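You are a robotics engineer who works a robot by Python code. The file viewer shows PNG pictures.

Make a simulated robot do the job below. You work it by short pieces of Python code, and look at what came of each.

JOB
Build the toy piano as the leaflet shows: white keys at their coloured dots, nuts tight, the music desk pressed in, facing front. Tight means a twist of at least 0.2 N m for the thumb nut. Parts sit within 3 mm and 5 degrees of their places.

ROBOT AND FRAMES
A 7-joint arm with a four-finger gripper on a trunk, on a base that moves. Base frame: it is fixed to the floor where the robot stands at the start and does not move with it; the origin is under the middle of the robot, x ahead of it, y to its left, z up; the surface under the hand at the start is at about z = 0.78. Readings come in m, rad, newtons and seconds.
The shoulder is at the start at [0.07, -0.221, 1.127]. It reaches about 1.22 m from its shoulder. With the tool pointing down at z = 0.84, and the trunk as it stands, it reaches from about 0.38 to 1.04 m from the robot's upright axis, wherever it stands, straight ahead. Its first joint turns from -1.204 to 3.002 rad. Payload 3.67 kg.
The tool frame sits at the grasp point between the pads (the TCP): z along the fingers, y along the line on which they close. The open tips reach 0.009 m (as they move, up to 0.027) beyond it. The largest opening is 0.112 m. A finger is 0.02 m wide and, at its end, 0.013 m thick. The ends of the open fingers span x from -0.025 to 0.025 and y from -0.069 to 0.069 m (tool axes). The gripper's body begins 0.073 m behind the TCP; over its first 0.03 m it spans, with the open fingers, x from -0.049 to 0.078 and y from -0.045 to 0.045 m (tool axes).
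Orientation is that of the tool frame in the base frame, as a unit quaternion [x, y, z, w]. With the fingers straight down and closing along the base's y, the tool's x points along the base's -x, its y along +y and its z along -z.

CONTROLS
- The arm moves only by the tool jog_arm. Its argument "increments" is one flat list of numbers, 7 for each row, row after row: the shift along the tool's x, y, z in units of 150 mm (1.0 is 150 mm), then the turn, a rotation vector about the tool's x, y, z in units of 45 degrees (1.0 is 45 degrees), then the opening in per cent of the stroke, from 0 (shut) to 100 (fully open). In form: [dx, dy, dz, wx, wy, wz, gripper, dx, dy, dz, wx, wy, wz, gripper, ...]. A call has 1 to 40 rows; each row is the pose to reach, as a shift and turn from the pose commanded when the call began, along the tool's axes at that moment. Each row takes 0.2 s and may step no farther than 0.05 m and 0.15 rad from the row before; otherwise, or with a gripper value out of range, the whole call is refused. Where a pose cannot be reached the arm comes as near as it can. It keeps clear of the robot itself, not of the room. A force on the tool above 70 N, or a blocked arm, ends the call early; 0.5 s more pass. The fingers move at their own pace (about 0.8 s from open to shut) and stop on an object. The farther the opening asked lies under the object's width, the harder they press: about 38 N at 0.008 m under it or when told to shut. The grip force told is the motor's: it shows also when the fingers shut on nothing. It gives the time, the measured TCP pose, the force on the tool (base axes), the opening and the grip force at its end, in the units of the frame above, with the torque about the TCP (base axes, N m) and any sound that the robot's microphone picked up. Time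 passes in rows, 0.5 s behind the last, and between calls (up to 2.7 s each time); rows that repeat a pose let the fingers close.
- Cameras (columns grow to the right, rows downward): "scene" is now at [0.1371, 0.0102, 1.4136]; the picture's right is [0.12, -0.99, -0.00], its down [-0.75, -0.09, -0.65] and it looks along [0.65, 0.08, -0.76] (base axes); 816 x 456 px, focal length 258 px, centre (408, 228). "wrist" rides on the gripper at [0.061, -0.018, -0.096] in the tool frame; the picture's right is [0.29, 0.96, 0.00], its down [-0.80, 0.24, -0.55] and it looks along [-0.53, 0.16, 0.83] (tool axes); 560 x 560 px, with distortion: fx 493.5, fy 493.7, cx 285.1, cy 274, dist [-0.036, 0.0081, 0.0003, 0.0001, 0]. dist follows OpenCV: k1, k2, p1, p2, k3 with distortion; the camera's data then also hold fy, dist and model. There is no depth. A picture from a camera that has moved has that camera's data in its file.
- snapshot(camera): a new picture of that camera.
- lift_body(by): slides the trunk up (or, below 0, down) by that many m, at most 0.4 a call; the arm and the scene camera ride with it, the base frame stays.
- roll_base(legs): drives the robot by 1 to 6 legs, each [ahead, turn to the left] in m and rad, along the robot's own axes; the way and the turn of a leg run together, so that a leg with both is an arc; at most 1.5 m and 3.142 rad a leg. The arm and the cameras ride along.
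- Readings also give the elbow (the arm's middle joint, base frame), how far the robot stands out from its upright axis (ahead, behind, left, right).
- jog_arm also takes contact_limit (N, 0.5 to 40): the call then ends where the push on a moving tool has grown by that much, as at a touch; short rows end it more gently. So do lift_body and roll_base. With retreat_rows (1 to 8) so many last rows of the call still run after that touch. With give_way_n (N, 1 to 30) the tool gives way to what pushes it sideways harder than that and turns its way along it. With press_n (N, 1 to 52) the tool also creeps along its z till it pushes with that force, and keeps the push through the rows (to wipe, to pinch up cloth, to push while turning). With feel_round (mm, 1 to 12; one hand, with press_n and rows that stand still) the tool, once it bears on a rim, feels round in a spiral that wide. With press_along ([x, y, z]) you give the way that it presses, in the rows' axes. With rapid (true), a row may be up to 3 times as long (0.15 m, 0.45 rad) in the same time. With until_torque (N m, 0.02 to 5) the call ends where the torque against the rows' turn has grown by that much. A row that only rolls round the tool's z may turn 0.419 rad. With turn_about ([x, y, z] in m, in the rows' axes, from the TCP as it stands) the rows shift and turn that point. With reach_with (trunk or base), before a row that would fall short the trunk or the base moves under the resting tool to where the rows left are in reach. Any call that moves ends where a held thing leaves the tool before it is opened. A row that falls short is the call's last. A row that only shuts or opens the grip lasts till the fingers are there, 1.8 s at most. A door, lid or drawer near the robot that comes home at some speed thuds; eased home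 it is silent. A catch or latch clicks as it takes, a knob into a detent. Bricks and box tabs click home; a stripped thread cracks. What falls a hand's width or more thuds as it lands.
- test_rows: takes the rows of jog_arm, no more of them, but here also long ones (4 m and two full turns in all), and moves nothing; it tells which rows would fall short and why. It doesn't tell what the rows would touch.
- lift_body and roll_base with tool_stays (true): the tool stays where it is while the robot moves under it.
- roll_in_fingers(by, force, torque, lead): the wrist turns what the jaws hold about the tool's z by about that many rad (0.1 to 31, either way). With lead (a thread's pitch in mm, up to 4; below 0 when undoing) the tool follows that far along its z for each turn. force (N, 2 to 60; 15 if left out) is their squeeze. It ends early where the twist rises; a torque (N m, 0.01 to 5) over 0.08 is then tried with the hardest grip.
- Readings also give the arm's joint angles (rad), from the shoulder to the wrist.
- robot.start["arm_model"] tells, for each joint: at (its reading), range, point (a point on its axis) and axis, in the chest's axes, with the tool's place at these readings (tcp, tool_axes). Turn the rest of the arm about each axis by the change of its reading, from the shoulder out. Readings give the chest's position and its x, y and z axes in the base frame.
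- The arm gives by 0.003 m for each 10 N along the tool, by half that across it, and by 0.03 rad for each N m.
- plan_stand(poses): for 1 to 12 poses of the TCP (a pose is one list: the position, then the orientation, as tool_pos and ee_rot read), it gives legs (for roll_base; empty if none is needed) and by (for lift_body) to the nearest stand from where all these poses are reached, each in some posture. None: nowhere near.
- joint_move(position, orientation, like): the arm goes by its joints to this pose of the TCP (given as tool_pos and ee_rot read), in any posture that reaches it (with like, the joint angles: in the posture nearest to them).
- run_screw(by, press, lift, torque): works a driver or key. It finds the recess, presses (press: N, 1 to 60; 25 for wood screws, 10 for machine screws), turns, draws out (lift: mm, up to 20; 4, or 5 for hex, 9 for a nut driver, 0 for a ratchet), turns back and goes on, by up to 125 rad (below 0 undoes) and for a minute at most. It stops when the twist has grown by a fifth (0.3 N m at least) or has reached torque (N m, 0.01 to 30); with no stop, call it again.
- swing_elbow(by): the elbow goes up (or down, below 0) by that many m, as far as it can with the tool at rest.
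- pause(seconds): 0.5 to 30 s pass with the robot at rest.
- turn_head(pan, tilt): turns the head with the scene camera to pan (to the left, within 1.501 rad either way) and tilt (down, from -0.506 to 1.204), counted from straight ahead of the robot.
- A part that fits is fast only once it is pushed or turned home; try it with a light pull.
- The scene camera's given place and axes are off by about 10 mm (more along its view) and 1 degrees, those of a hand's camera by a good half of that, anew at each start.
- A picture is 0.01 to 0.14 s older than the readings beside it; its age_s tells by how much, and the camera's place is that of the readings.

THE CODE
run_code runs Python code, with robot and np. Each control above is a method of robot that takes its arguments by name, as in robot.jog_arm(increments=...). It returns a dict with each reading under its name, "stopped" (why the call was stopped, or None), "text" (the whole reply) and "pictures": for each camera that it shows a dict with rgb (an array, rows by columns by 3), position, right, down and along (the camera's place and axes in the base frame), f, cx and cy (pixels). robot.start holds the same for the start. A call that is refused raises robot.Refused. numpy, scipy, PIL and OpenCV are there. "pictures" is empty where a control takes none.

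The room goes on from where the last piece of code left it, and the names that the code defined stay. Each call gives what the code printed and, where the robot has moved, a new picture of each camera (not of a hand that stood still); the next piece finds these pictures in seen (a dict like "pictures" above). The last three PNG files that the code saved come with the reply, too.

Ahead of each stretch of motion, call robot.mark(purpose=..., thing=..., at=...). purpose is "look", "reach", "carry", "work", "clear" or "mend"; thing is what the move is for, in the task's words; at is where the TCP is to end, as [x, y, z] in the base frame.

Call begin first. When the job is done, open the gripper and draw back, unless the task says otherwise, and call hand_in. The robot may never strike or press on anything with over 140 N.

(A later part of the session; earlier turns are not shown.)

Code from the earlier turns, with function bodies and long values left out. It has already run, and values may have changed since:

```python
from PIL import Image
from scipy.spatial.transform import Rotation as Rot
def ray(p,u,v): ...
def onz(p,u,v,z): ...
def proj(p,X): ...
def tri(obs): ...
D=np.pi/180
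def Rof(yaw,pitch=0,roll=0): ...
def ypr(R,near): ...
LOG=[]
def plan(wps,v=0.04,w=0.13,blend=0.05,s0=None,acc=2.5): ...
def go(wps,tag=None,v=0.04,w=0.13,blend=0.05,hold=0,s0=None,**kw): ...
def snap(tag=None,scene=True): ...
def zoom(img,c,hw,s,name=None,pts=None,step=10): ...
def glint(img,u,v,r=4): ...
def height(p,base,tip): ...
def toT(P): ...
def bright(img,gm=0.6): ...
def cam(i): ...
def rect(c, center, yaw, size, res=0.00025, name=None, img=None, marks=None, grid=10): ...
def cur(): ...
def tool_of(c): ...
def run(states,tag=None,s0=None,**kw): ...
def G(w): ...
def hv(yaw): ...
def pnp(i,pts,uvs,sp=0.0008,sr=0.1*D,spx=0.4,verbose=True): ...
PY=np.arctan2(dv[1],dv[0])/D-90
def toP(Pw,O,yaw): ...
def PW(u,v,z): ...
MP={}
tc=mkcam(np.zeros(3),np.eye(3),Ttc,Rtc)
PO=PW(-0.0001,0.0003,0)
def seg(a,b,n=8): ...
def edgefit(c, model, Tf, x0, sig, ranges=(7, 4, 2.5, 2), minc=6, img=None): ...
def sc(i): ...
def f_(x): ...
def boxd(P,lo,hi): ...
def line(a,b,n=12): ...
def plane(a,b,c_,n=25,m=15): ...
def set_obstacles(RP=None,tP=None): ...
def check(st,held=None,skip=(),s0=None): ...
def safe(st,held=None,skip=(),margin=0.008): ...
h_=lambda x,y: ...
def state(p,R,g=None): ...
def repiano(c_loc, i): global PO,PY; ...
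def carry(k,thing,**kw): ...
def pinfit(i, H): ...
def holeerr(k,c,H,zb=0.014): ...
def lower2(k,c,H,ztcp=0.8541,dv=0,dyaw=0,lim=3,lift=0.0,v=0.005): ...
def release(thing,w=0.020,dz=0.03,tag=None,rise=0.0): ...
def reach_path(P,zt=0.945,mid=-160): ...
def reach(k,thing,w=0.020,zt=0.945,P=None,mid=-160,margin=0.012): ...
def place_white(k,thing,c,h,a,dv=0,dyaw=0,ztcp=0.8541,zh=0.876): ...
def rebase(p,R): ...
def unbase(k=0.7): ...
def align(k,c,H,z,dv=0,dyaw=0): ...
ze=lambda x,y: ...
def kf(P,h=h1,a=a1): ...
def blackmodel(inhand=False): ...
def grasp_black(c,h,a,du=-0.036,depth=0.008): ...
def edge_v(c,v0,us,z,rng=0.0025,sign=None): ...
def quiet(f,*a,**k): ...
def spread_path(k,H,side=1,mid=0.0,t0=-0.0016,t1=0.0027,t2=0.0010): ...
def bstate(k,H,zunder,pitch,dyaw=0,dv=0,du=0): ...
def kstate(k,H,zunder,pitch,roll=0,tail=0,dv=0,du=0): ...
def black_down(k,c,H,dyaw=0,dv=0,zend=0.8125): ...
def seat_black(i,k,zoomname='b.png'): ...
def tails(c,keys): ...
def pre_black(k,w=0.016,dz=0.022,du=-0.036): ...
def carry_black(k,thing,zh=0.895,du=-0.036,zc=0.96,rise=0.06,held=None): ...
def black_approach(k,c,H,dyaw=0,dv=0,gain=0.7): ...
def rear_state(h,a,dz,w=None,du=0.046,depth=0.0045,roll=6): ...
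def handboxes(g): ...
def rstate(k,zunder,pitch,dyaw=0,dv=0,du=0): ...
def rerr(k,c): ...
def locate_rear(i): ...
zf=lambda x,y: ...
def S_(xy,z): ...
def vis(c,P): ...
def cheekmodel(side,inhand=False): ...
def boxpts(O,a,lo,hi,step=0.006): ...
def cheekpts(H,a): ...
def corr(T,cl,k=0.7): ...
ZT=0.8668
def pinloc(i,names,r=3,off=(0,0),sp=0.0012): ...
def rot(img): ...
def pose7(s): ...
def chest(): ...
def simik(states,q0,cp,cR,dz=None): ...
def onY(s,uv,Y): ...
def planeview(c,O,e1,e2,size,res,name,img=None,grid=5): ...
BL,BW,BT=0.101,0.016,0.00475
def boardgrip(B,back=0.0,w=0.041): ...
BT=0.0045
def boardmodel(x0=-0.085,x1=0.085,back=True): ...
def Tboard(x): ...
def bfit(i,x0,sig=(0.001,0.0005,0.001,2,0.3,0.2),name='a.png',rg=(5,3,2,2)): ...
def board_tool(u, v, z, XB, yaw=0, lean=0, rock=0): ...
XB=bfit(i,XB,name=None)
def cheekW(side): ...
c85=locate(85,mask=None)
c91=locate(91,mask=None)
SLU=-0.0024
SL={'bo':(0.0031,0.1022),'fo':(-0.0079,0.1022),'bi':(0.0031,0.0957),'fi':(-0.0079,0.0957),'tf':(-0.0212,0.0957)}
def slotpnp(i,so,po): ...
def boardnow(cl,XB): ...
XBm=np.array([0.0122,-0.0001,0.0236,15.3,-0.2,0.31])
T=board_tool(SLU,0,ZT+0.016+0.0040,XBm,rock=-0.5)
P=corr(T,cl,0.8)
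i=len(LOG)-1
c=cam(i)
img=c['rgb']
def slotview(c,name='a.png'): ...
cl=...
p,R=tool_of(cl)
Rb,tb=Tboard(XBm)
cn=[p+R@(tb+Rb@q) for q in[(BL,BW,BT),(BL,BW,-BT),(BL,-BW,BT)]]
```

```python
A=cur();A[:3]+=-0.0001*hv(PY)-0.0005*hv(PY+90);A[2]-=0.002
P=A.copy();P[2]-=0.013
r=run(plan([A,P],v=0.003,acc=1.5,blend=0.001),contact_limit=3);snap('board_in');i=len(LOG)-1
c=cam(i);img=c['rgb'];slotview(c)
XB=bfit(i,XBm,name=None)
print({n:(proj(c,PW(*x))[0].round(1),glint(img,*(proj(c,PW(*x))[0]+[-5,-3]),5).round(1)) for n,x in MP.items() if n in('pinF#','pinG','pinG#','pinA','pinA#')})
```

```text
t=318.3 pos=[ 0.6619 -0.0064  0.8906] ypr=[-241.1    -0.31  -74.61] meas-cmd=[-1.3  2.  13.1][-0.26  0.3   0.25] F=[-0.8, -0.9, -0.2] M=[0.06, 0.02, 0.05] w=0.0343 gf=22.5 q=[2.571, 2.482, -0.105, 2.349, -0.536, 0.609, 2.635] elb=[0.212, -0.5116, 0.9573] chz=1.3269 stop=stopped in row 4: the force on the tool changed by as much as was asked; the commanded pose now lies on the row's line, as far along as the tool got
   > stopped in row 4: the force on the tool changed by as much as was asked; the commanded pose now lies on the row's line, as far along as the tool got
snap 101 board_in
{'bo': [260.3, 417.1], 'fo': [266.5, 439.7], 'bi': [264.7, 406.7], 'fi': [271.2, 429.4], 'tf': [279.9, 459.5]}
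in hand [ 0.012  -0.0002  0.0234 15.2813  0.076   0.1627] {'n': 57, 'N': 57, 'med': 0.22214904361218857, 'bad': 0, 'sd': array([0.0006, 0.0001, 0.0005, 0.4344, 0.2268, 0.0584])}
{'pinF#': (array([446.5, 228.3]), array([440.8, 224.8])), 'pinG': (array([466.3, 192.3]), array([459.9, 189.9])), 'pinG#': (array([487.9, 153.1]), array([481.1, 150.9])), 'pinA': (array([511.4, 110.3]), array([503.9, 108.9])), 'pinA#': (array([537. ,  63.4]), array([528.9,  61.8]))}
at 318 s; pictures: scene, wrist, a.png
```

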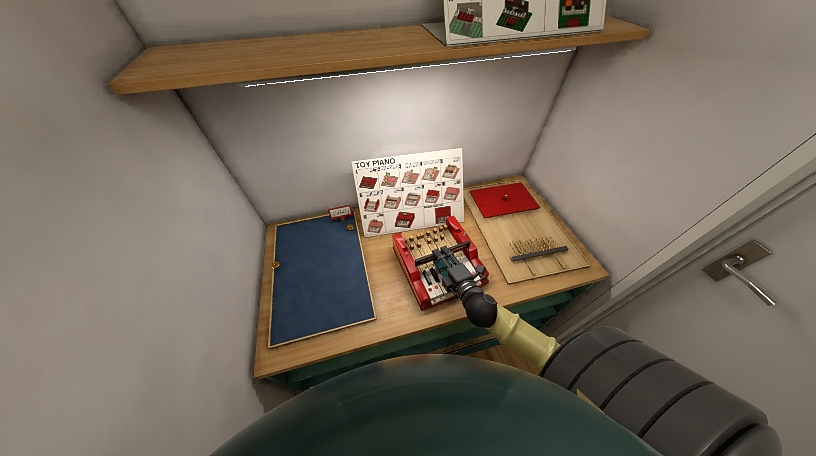

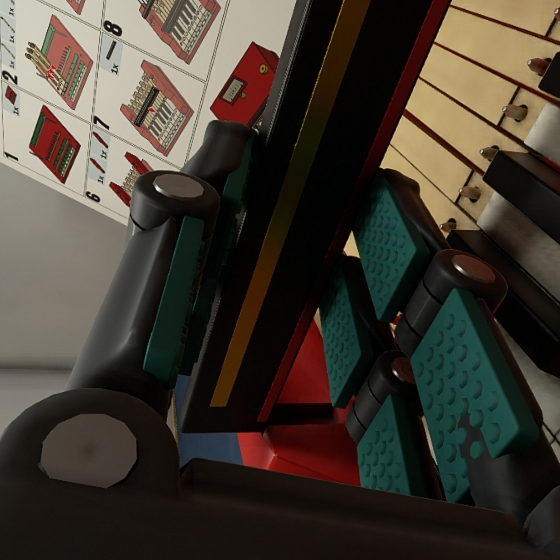

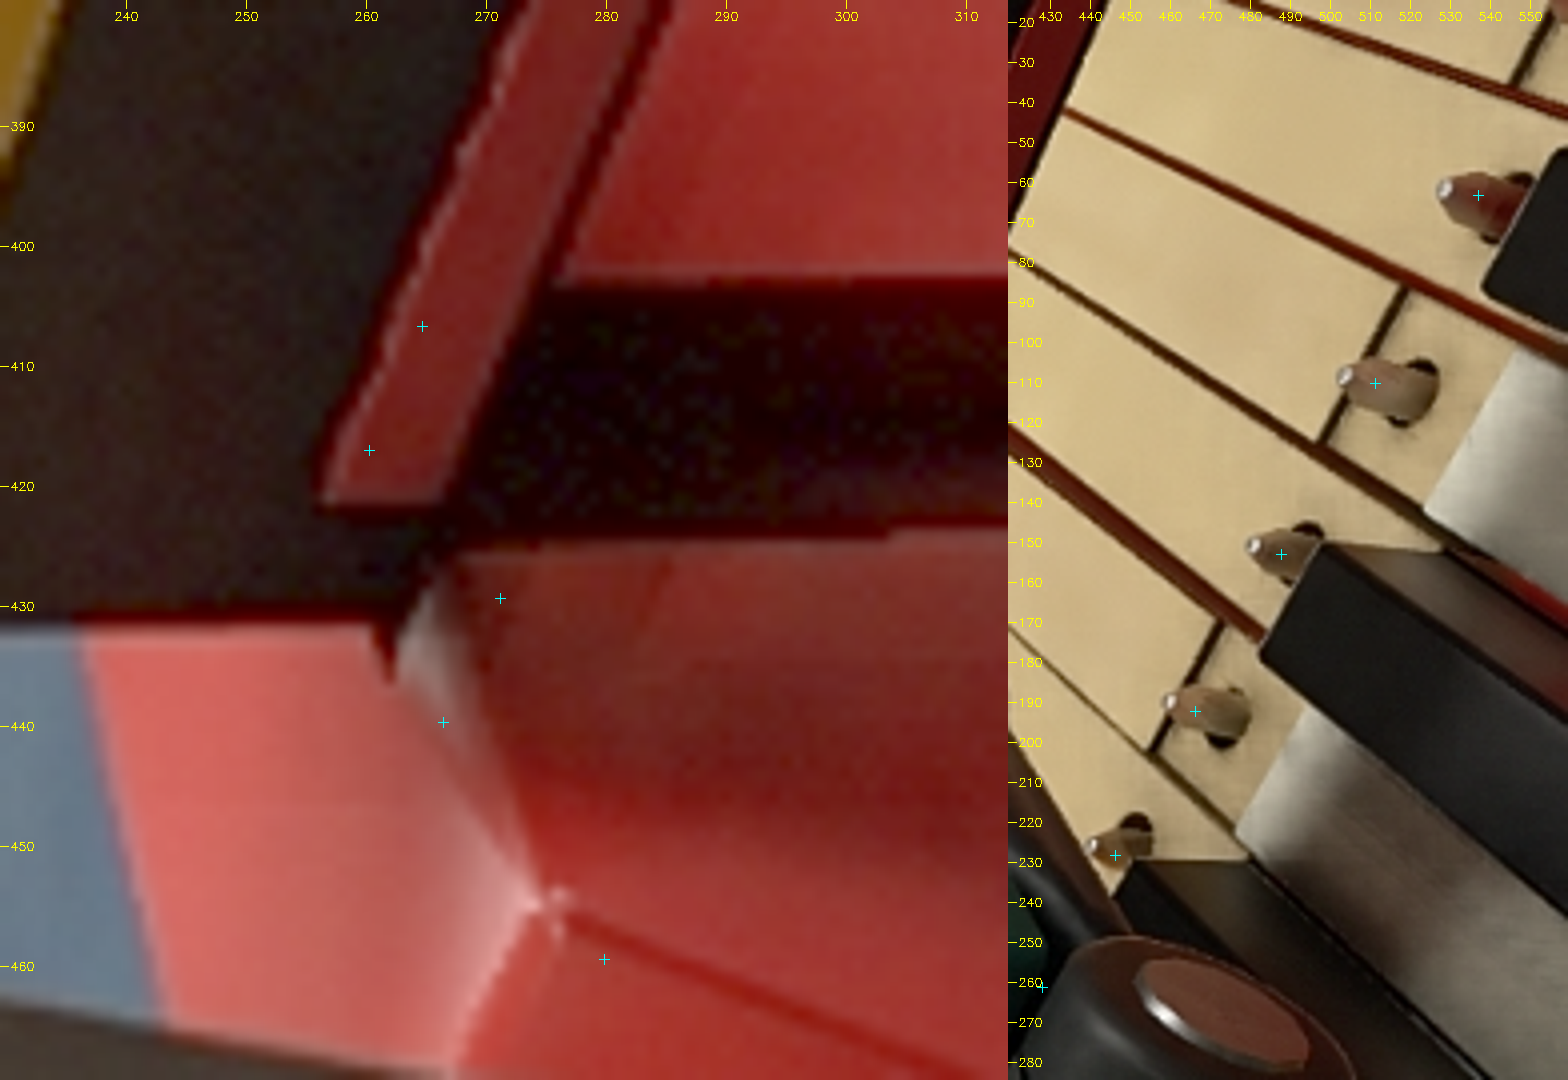

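```python
cl=slotpnp(101,{'fo':(261.9,436.2),'fi':(267.3,425.5),'tf':(275.3,454.8)},{'pinA':(503.9,108.9),'pinG#':(481.1,150.9),'pinG':(459.9,189.9),'pinF#':(440.6,225.8),'pinA#':(528.9,61.8)})
o=boardnow(cl,XBm);o=boardnow(cl,XB)
p,R=tool_of(cl);Rb,tb=Tboard(XB)
cn=[p+R@(tb+Rb@q) for q in[(BL,BW,BT),(BL,BW,-BT),(BL,-BW,BT)]]
print(proj(cl,cn).round(1),[toP(q,PO,PY).round(4) for q in cn])
s=sc(101)
zoom(LOG[101]['scene']['rgb'],(445,255),(40,28),16,'a.png',step=10);
```

```text
pnp 101 d [-1.71 -1.34 -1.  ] [-0.05 -0.09 -0.  ] res [[0.5, -0.3], [-0.3, 0.0], [0.0, 0.4], [0.1, -0.4], [-0.1, 0.1], [-0.0, 0.0], [-0.2, -0.1], [0.1, 0.3]]
{'Lbot': [-2.1, 100.8, 867.3], 'Rbot': [-2.8, -101.2, 868.0], 'Ltop': [-2.1, 100.9, 899.3], 'mid': [-2.4, -0.1, 883.6]} [-241.09   -0.55  -74.63]
{'Lbot': [-1.9, 101.0, 867.0], 'Rbot': [-3.4, -101.0, 868.5], 'Ltop': [-1.8, 101.2, 899.0], 'mid': [-2.6, 0.1, 883.8]} [-241.09   -0.55  -74.63]
[[261.8 430.8]
 [257.  412.4]
 [181.3 433.3]] [array([-0.0064,  0.101 ,  0.867 ]), array([0.0026, 0.1009, 0.867 ]), array([-0.0063,  0.1012,  0.899 ])]
at 318 s; pictures: a.png
```

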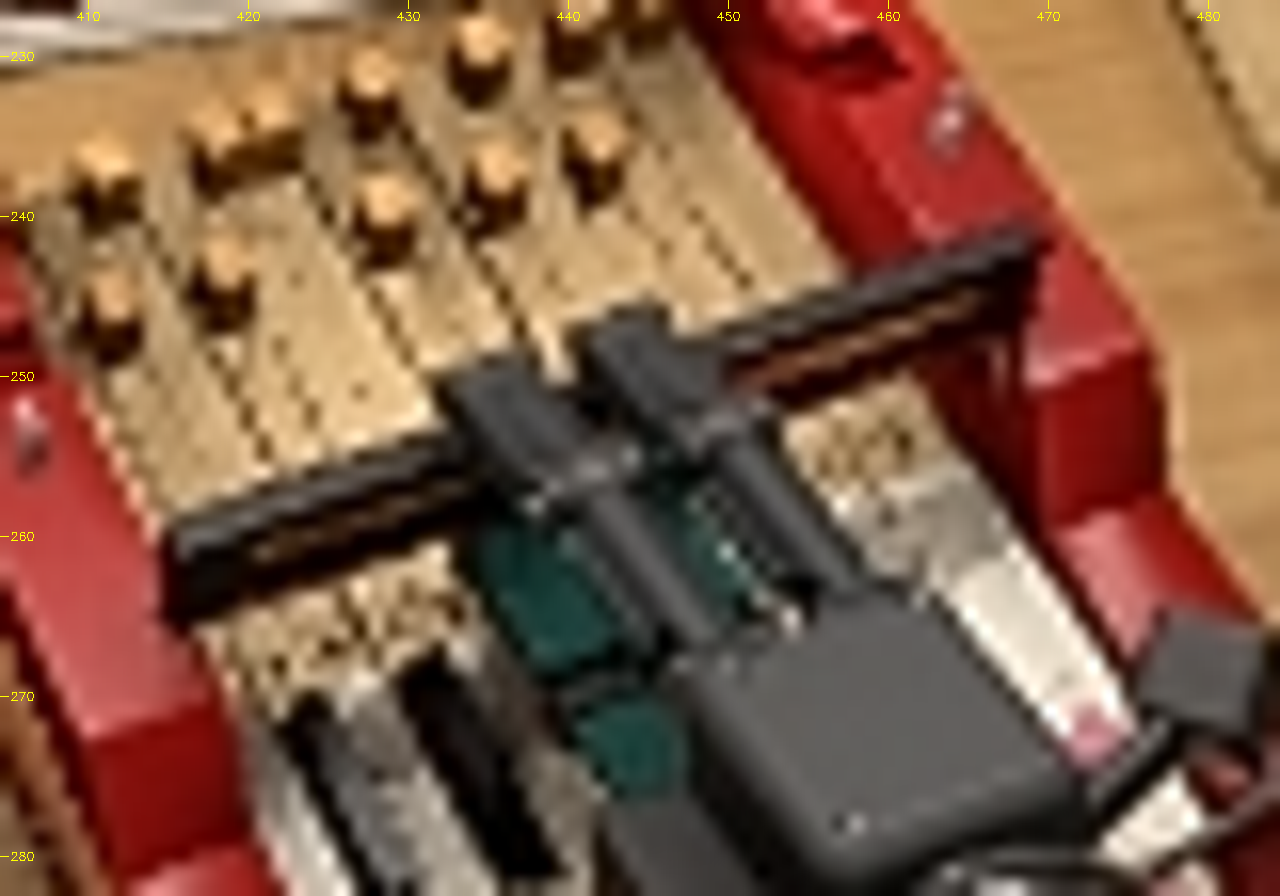

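```python
def about(s,pt,rv):
    Q=Rot.from_rotvec(rv).as_matrix();o=state(pt+Q@(s[:3]-pt),Q@Rof(*s[3:6]),s[6]);return o
s=cur();off=s[:3]-p
Lp=PW(SLU,0.101,ZT)+off;Rp=PW(SLU,-0.101,ZT)+off
A=about(s,Rp,-0.9*D*hv(PY));A=about(A,Lp,[0,0,0.4*D]);A[:3]+=0.0004*hv(PY+90)-0.0003*hv(PY)
P=A.copy();P[2]-=0.011
print(np.round((A-s)[:3]*1000,2),(A-s)[3:6]/D)
st=np.vstack([[(s+A)/2,A,A],plan([P],v=0.003,acc=1.5,s0=A)])
r=run(st,contact_limit=3.5);snap('board_in');i=len(LOG)-1
c=cam(i);img=c['rgb'];slotview(c)
XB=bfit(i,XBm,name=None)
print({n:(proj(c,PW(*x))[0].round(1),glint(img,*(proj(c,PW(*x))[0]+[-6,-3]),5).round(1)) for n,x in MP.items() if n in('pinF#','pinG','pinG#','pinA','pinA#')})
```

```text
[-0.01  0.67 -1.78] [ 0.3999 -0.9    -0.0049]
t=320.2 pos=[ 0.6616 -0.0064  0.8772] ypr=[-240.56   -1.12  -74.55] meas-cmd=[-0.3 -0.7 -0.6][0.15 0.09 0.07] F=[-0.3, -0.9, -1.5] M=[-0.01, 0.02, 0.04] w=0.0343 gf=22.5 q=[2.578, 2.456, -0.138, 2.323, -0.604, 0.607, 2.7] elb=[0.2223, -0.5192, 0.9658] chz=1.3272 stop=None
snap 102 board_in
{'bo': [225.3, 417.5], 'fo': [230.1, 441.1], 'bi': [229.4, 406.9], 'fi': [234.6, 430.6], 'tf': [241.4, 462.0]}
in hand [ 0.0123 -0.0004  0.0227 16.0283  0.3132  0.0993] {'n': 57, 'N': 57, 'med': 0.23386942635893498, 'bad': 2, 'sd': array([0.0006, 0.0001, 0.0005, 0.3863, 0.2738, 0.0672])}
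{'pinF#': (array([414.2, 224.6]), array([413.5, 221.6])), 'pinG': (array([434.1, 187.2]), array([428.8, 183.7])), 'pinG#': (array([455.9, 146.3]), array([450.6, 143.2])), 'pinA': (array([479.7, 101.4]), array([473.8,  99.1])), 'pinA#': (array([505.8,  52. ]), array([499. ,  50.4]))}
at 320 s; pictures: scene, wrist, a.png
```

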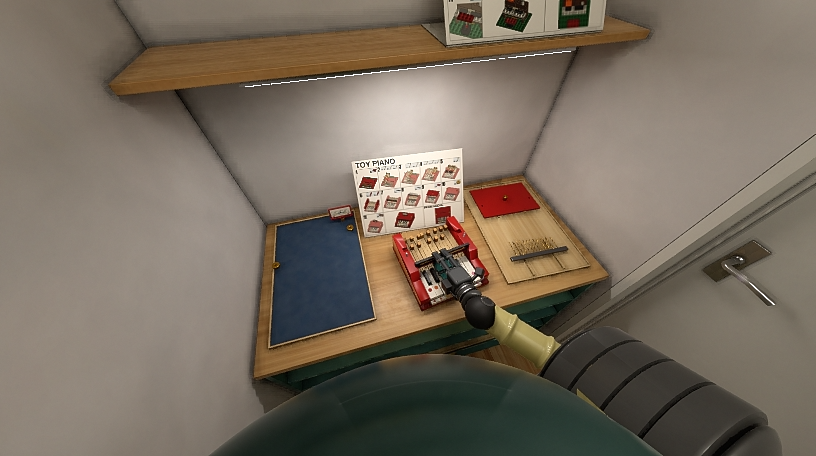

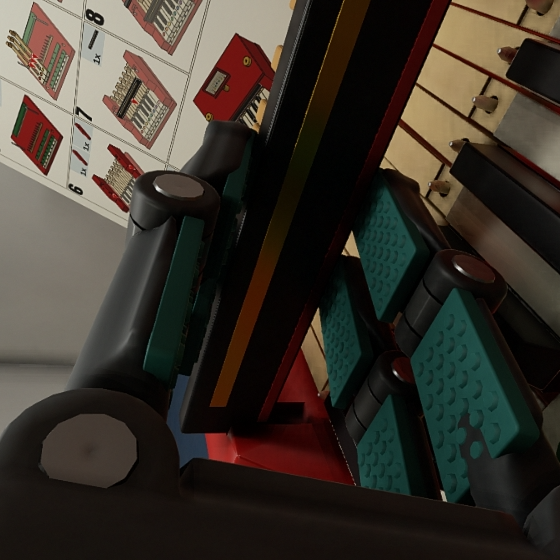

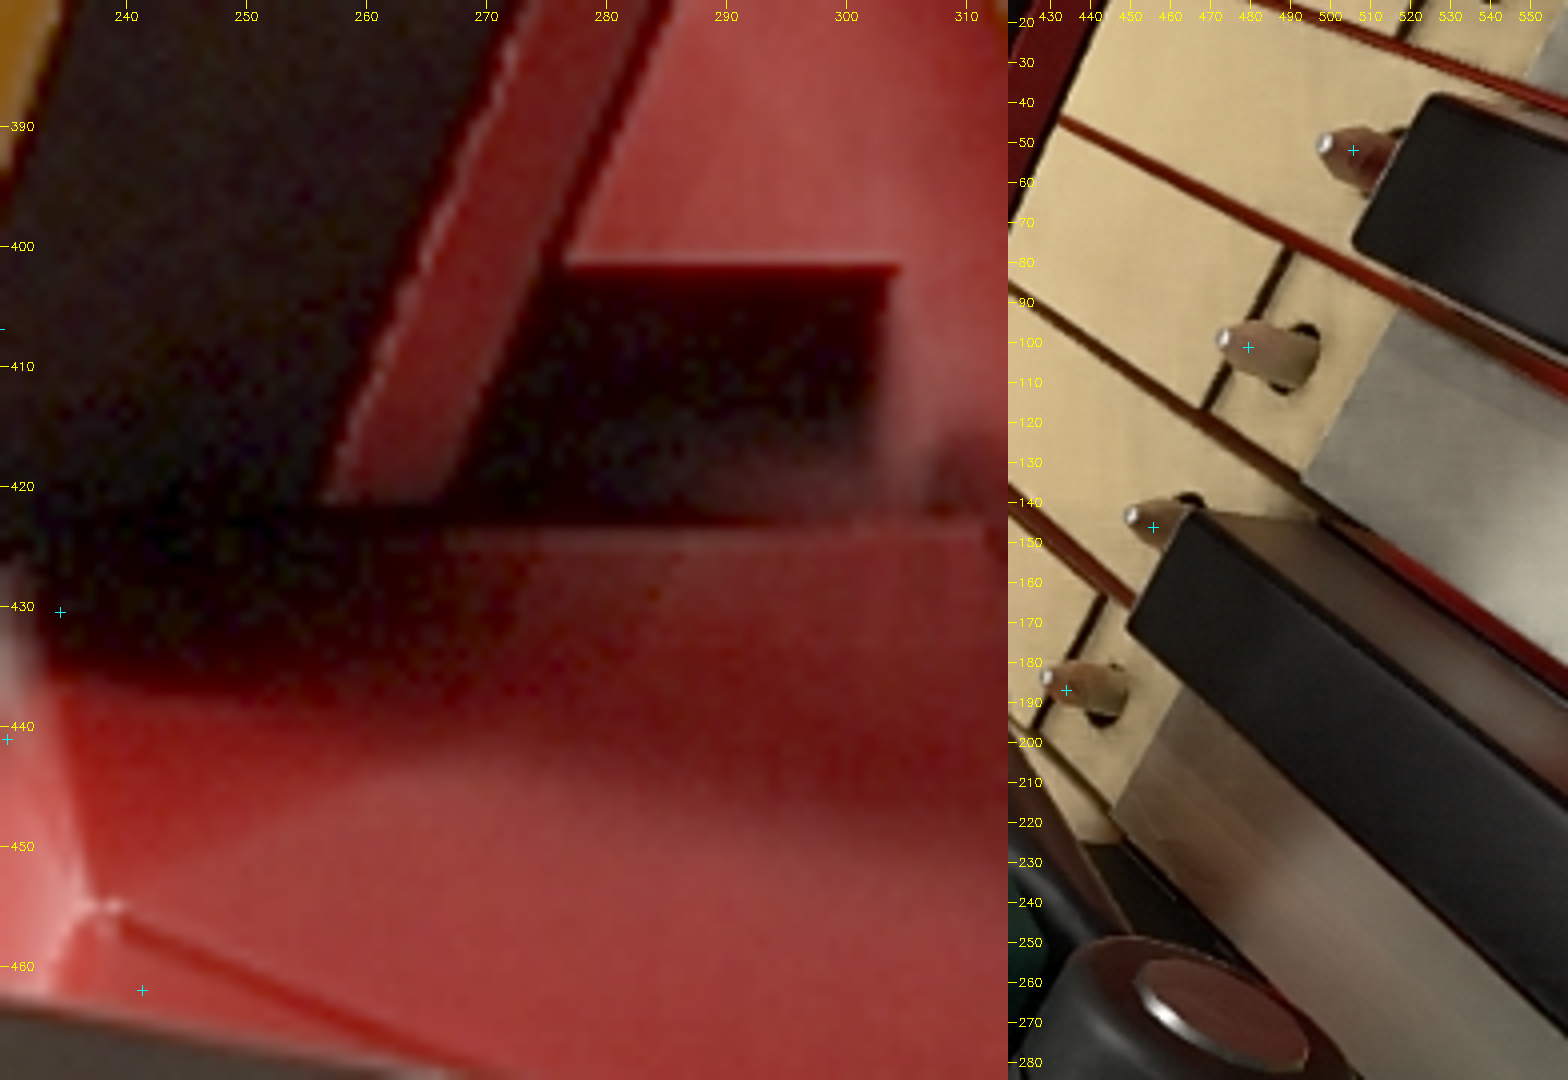

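```python
s=cur();A=about(s,s[:3],0.8*D*hv(PY));A[2]+=0.0005
B=A.copy();B[6]=G(0.0392)
zt=Rof(*B[3:6])[:,2]
C=B.copy();C[:3]-=0.009*zt
E=C.copy();E[:3]-=0.026*zt;E[2]+=0.012
robot.mark(purpose="clear",thing="name board",at=list(E[:3]))
st=np.vstack([[A,A,B,B,B],plan([C],v=0.003,acc=1,s0=B),plan([E],v=0.012,acc=1.5,s0=C)])
r=run(st,contact_limit=8);snap('board_out');i=len(LOG)-1
c=cam(i)
Rw=Rot.from_euler('z',PY*D).as_matrix()@np.array([[0,0,-1],[1,0,0],[0,-1,0.]])
zoom(bright(c['rgb'],0.6),(280,280),280,2.4,'a.png',step=20)
zoom(LOG[i]['scene']['rgb'],(445,262),(50,45),12,'b.png',step=10);
```

```text
t=324.7 pos=[ 0.6344 -0.0231  0.898 ] ypr=[-240.62   -0.68  -74.67] meas-cmd=[ 2.  -0.9 -1.6][ 0.09 -0.27 -0.05] F=[0.1, 0.1, 1.3] M=[0.0, 0.02, 0.0] w=0.0397 gf=0.0 q=[2.484, 2.447, -0.091, 2.398, -0.623, 0.611, 2.721] elb=[0.1987, -0.5359, 0.9886] chz=1.3271 stop=None
snap 103 board_out
at 325 s; pictures: scene, wrist, a.png, b.png
```

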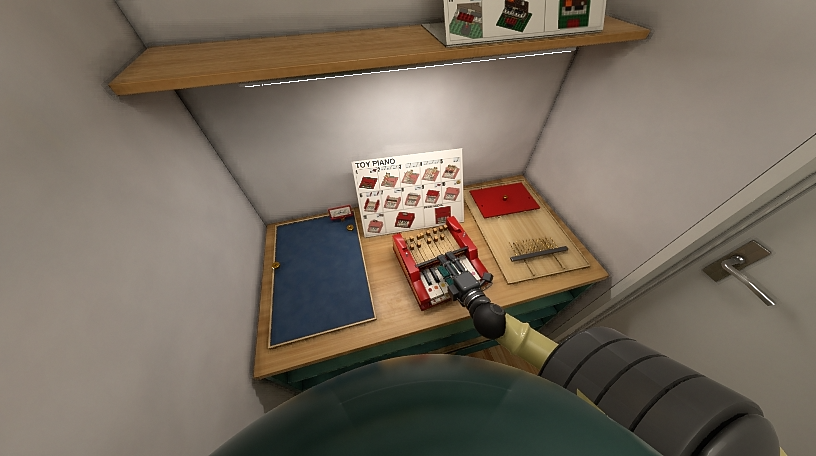

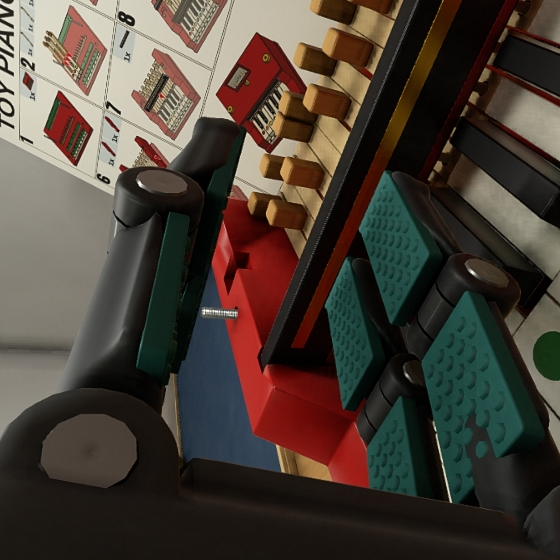

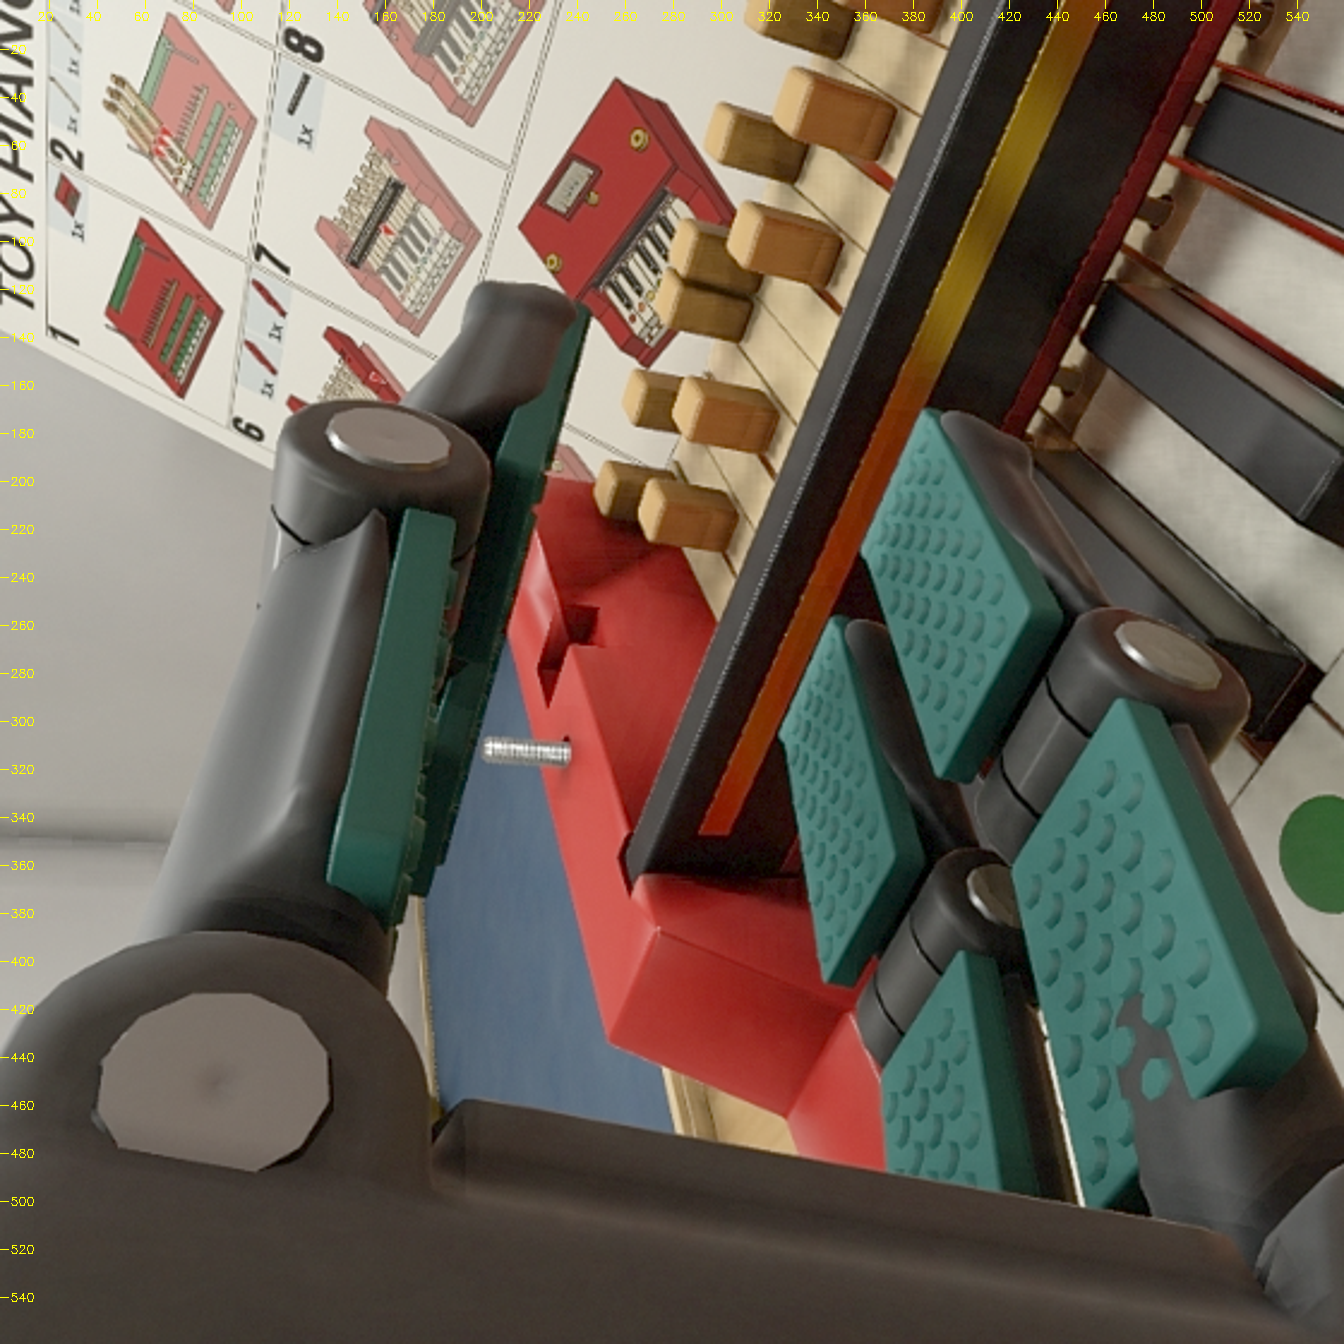

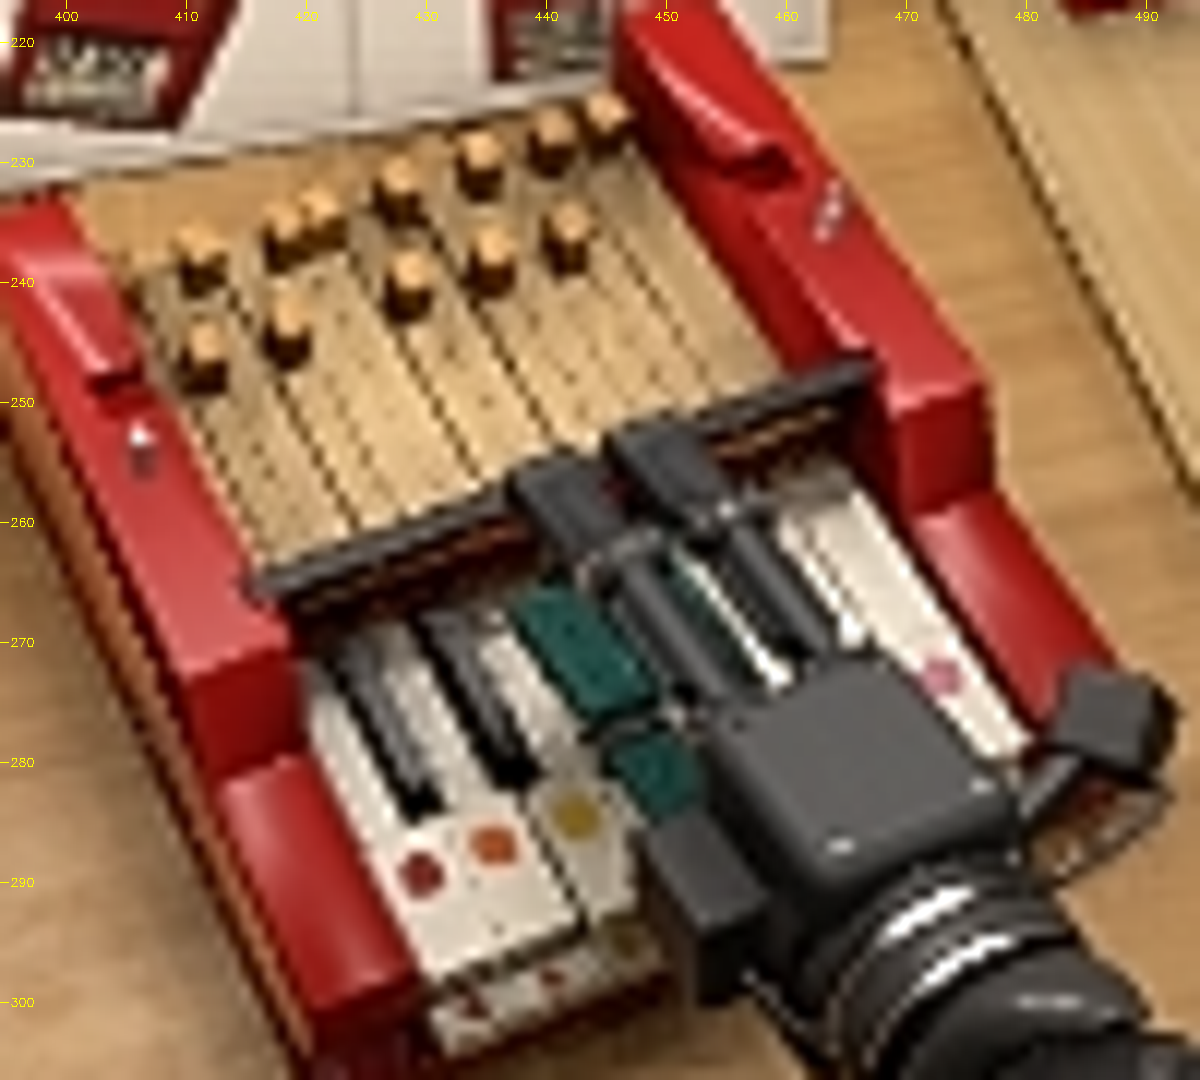

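```python
def Tb2(x):
    return Rot.from_euler('z',(PY+x[3])*D).as_matrix()@Rot.from_euler('yx',[x[4]*D,x[5]*D]).as_matrix()@np.array([[0,0,-1],[1,0,0],[0,-1,0.]]),PW(*x[:3])
m=seg((-0.03,-0.0091,BT+0.0004),(0.083,-0.0091,BT+0.0004),14)+seg((-0.03,-0.003,BT+0.0004),(0.005,-0.003,BT+0.0004),6)+seg((-0.03,-BW,-BT),(0.09,-BW,-BT),14)+seg((0.085,-0.008,BT+0.0004),(0.085,-0.004,BT+0.0004),4)+seg((-0.03,BW,BT+0.001),(0.01,BW,BT+0.001),6)
x,inf=edgefit(c,m,Tb2,np.array([SLU+0.0015,0,0.8515,0,0,0]),[0.002,0.002,0.003,0.3,1,1.5],ranges=(9,5,3,2));print(x,{q:inf[q] for q in('n','N','med','bad','sd')})
c78,c79,c80=cam(78),cam(79),cam(80)
a1=zoom(bright(c78['rgb'],0.7),(130,85),(110,85),4,step=20);a2=zoom(bright(c79['rgb'],0.7),(120,85),(120,85),4,step=20)
Image.fromarray(np.hstack([a1,a2])).save('a.png')
a1=zoom(bright(LOG[94]['wrist']['rgb'],0.6),(130,80),(70,80),6,step=10);a2=zoom(bright(LOG[96]['wrist']['rgb'],0.6),(125,80),(70,80),6,step=10)
Image.fromarray(np.hstack([a1,a2])).save('b.png')
a1=zoom(bright(c78['rgb'],0.7),(50,200),(50,60),7,step=10);a2=zoom(bright(c79['rgb'],0.7),(50,290),(50,60),7,step=10)
Image.fromarray(np.hstack([a1,a2])).save('c.png')
```

```text
[-0.0003 -0.0006  0.8502 -0.006  -2.012   0.1577] {'n': 43, 'N': 44, 'med': 0.17809195852945903, 'bad': 1, 'sd': array([0.0005, 0.0006, 0.0003, 0.2856, 0.4109, 0.1772])}
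at 325 s; pictures: a.png, b.png, c.png
```

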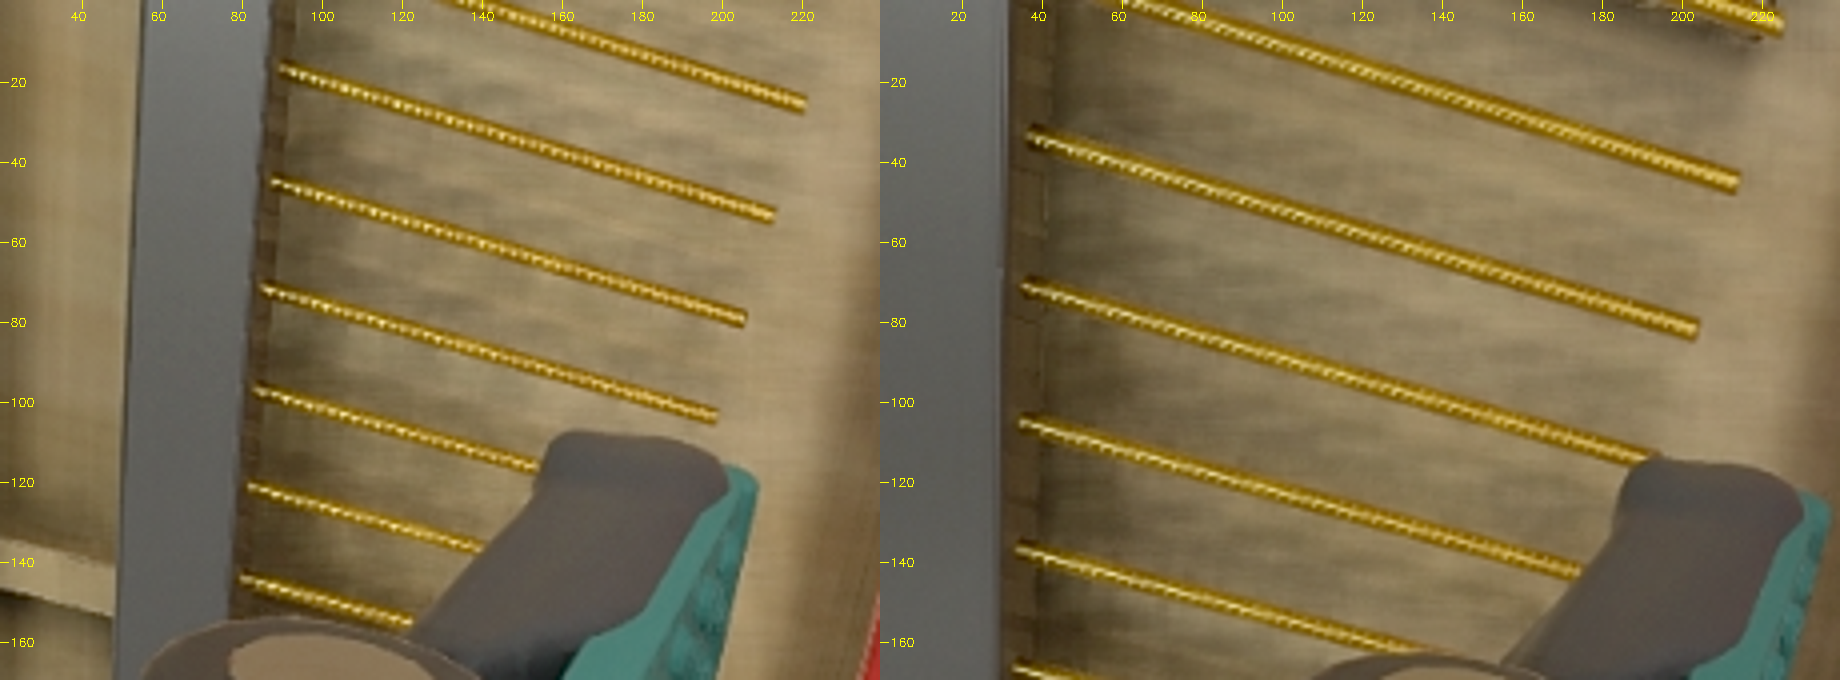

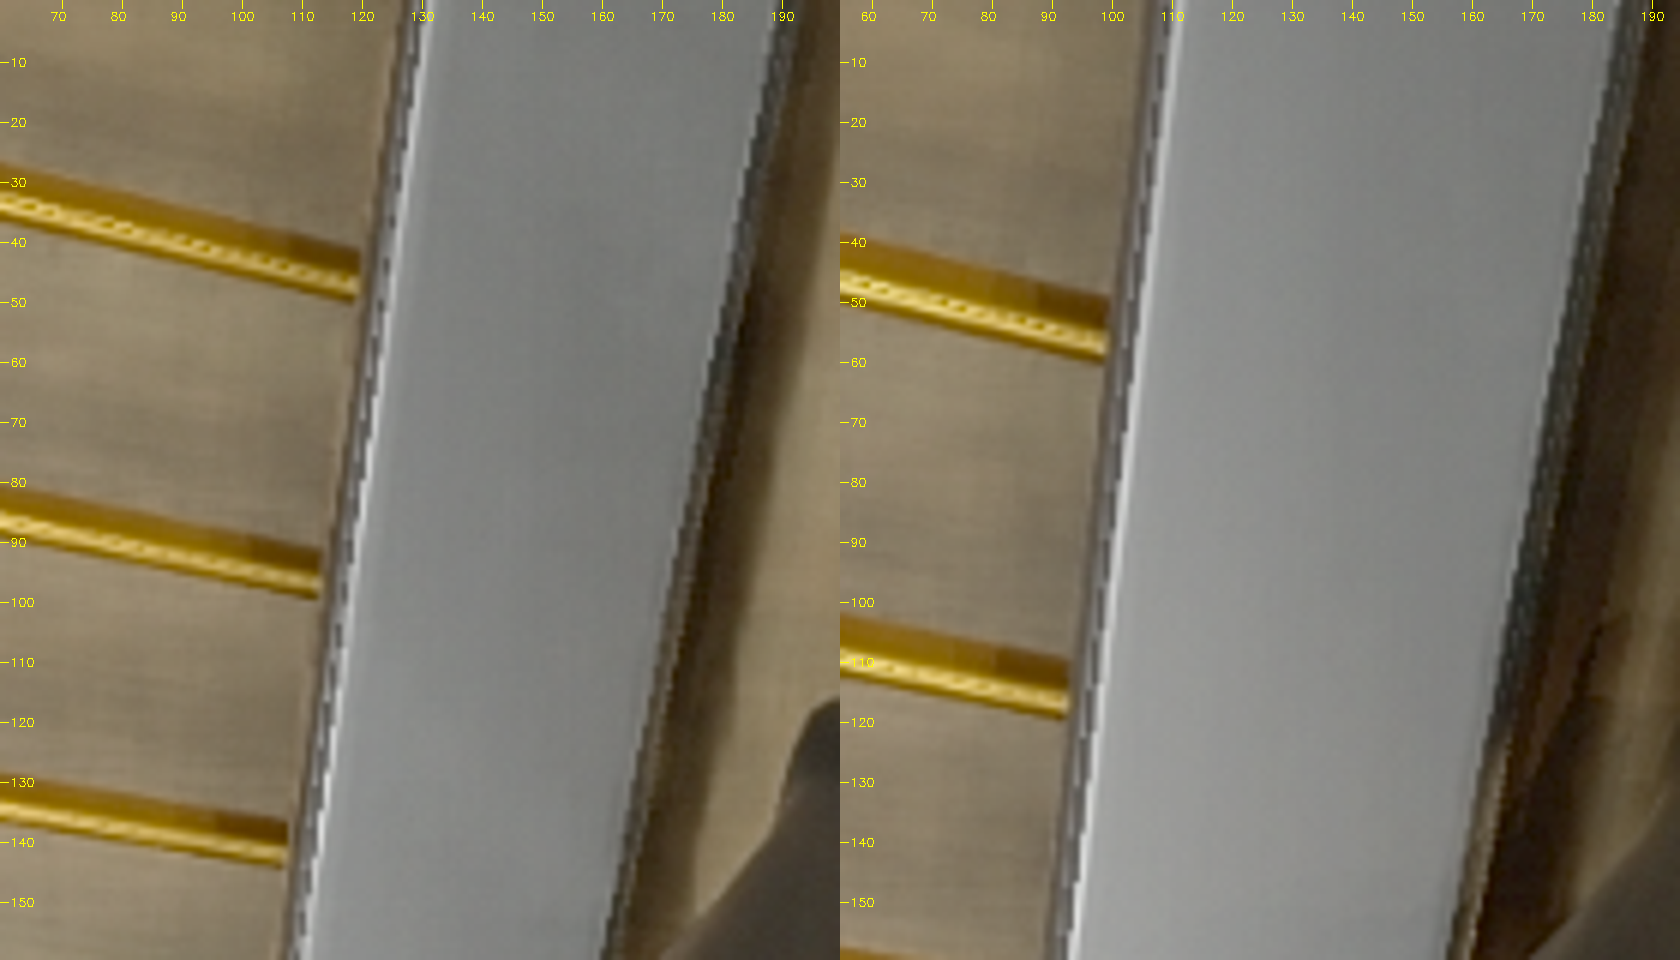

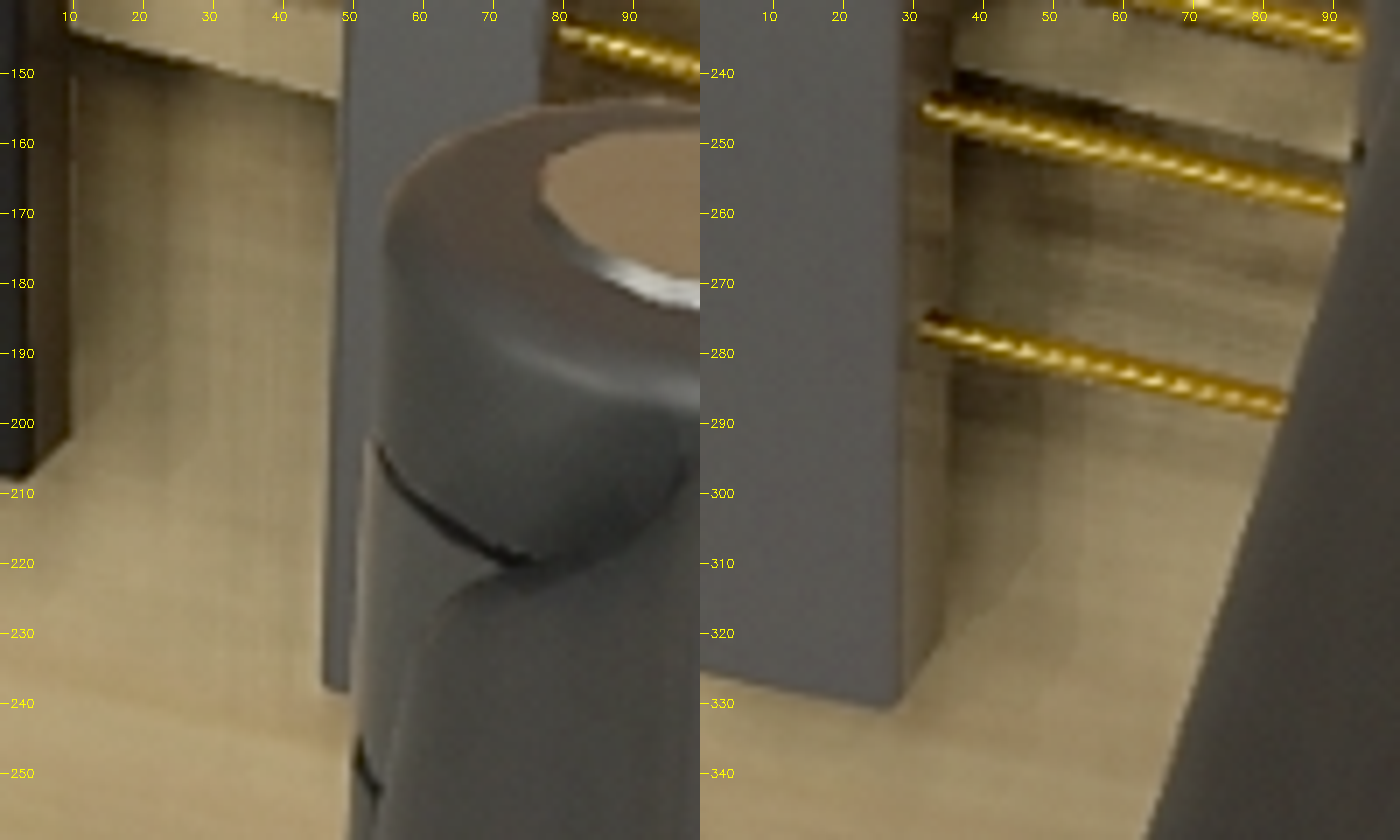

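```python
b=onz(c79,34.6,320.8,0.796);t=height(c79,b,(28.3,331));print('bar corner',toT(b),toT(t))
for a_,b_ in[((221,25.2),(214.2,45)),((213,53.3),(204,82)),((90,16),(37,33)),((87.5,44.3),(35.5,70.5)),((85,71),(34.5,105))]:
    X,r_=tri([(c78,*a_),(c79,*b_)]);print('tine',toT(X).round(4),np.round(r_,1).tolist())
ZB=t[2]
for cc,uvs in[(c78,[(54.5,5),(45.5,238),(85.5,5),(77,150)]),(c79,[(31.5,5),(28.3,331),(0,326)]),(cam(94),[(128,5),(110,155),(191,5),(162,155)]),(cam(96),[(107,5),(92,155),(187,5),(158,155)])]:
    print([toT(onz(cc,*q,ZB)).round(4)[:2].tolist() for q in uvs])
print([toT(onz(c79,*q,0.801)).round(4)[:2].tolist() for q in[(31.5,276),(32,244.5),(37,33)]])
# pocket depth from the picture with the left cheek in hand
ch=dict(tc,rgb=LOG[81]['wrist']['rgb'])
def tz(uv,z):
    o,d=ray(ch,*uv);return o+d*(z-o[2])/d[2]
top=tz((389,182),0.0058);o,d=ray(ch,385.5,169);print('pocket front-inner top',top,'floor z',[ (o+d*((top[k]-o[k])/d[k]))[2] for k in(0,1)])
print(tz((311.5,158.5),0.0058),tz((336.5,87),0.0058),tz((422,113.5),0.0058))
zoom(bright(ch['rgb'],0.7),(365,135),(70,60),8,'a.png',step=10)
a1=rect(c85,PW(0.072,0.105,ZT),PY*D,(0.04,0.05),0.00007,img=bright(c85['rgb'],0.7),grid=5)
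a2=rect(c91,PW(0.072,-0.105,ZT),PY*D,(0.04,0.05),0.00007,img=bright(c91['rgb'],0.7),grid=5)
Image.fromarray(np.hstack([a1,a2])).save('c.png')
```

```text
bar corner [ 0.6017 -0.7451  0.796 ] [ 0.6018 -0.7452  0.8043]
tine [ 0.6365 -0.6601  0.3901] [[0.3, 0.1], [-0.4, -0.1]]
tine [ 0.6457 -0.6654  0.5429] [[0.5, 0.2], [-0.6, -0.2]]
tine [ 0.5797 -0.6217  0.7283] [[-4.1, -9.7], [5.6, 11.6]]
tine [ 0.5771 -0.641   0.7232] [[-4.5, -7.6], [5.8, 8.9]]
tine [ 0.5756 -0.6597  0.7212] [[-4.4, -5.8], [5.6, 6.7]]
[[0.5894, -0.6117], [0.5849, -0.7455], [0.6039, -0.6081], [0.6024, -0.6829]]
[[0.6057, -0.5898], [0.6018, -0.7452], [0.5876, -0.7454]]
[[0.6039, -0.664], [0.6047, -0.6238], [0.5888, -0.6675], [0.5902, -0.626]]
[[0.6039, -0.6642], [0.6046, -0.6318], [0.5887, -0.6678], [0.5899, -0.6343]]
[[0.6028, -0.7117], [0.6034, -0.6933], [0.6063, -0.5995]]
pocket front-inner top [0.029  0.0155 0.0058] floor z [np.float64(0.014640732196562908), np.float64(0.012298493844412534)]
[ 0.0291 -0.0042  0.0058] [ 0.046  -0.0042  0.0058] [0.0463 0.0159 0.0058]
at 325 s; pictures: a.png, c.png
```

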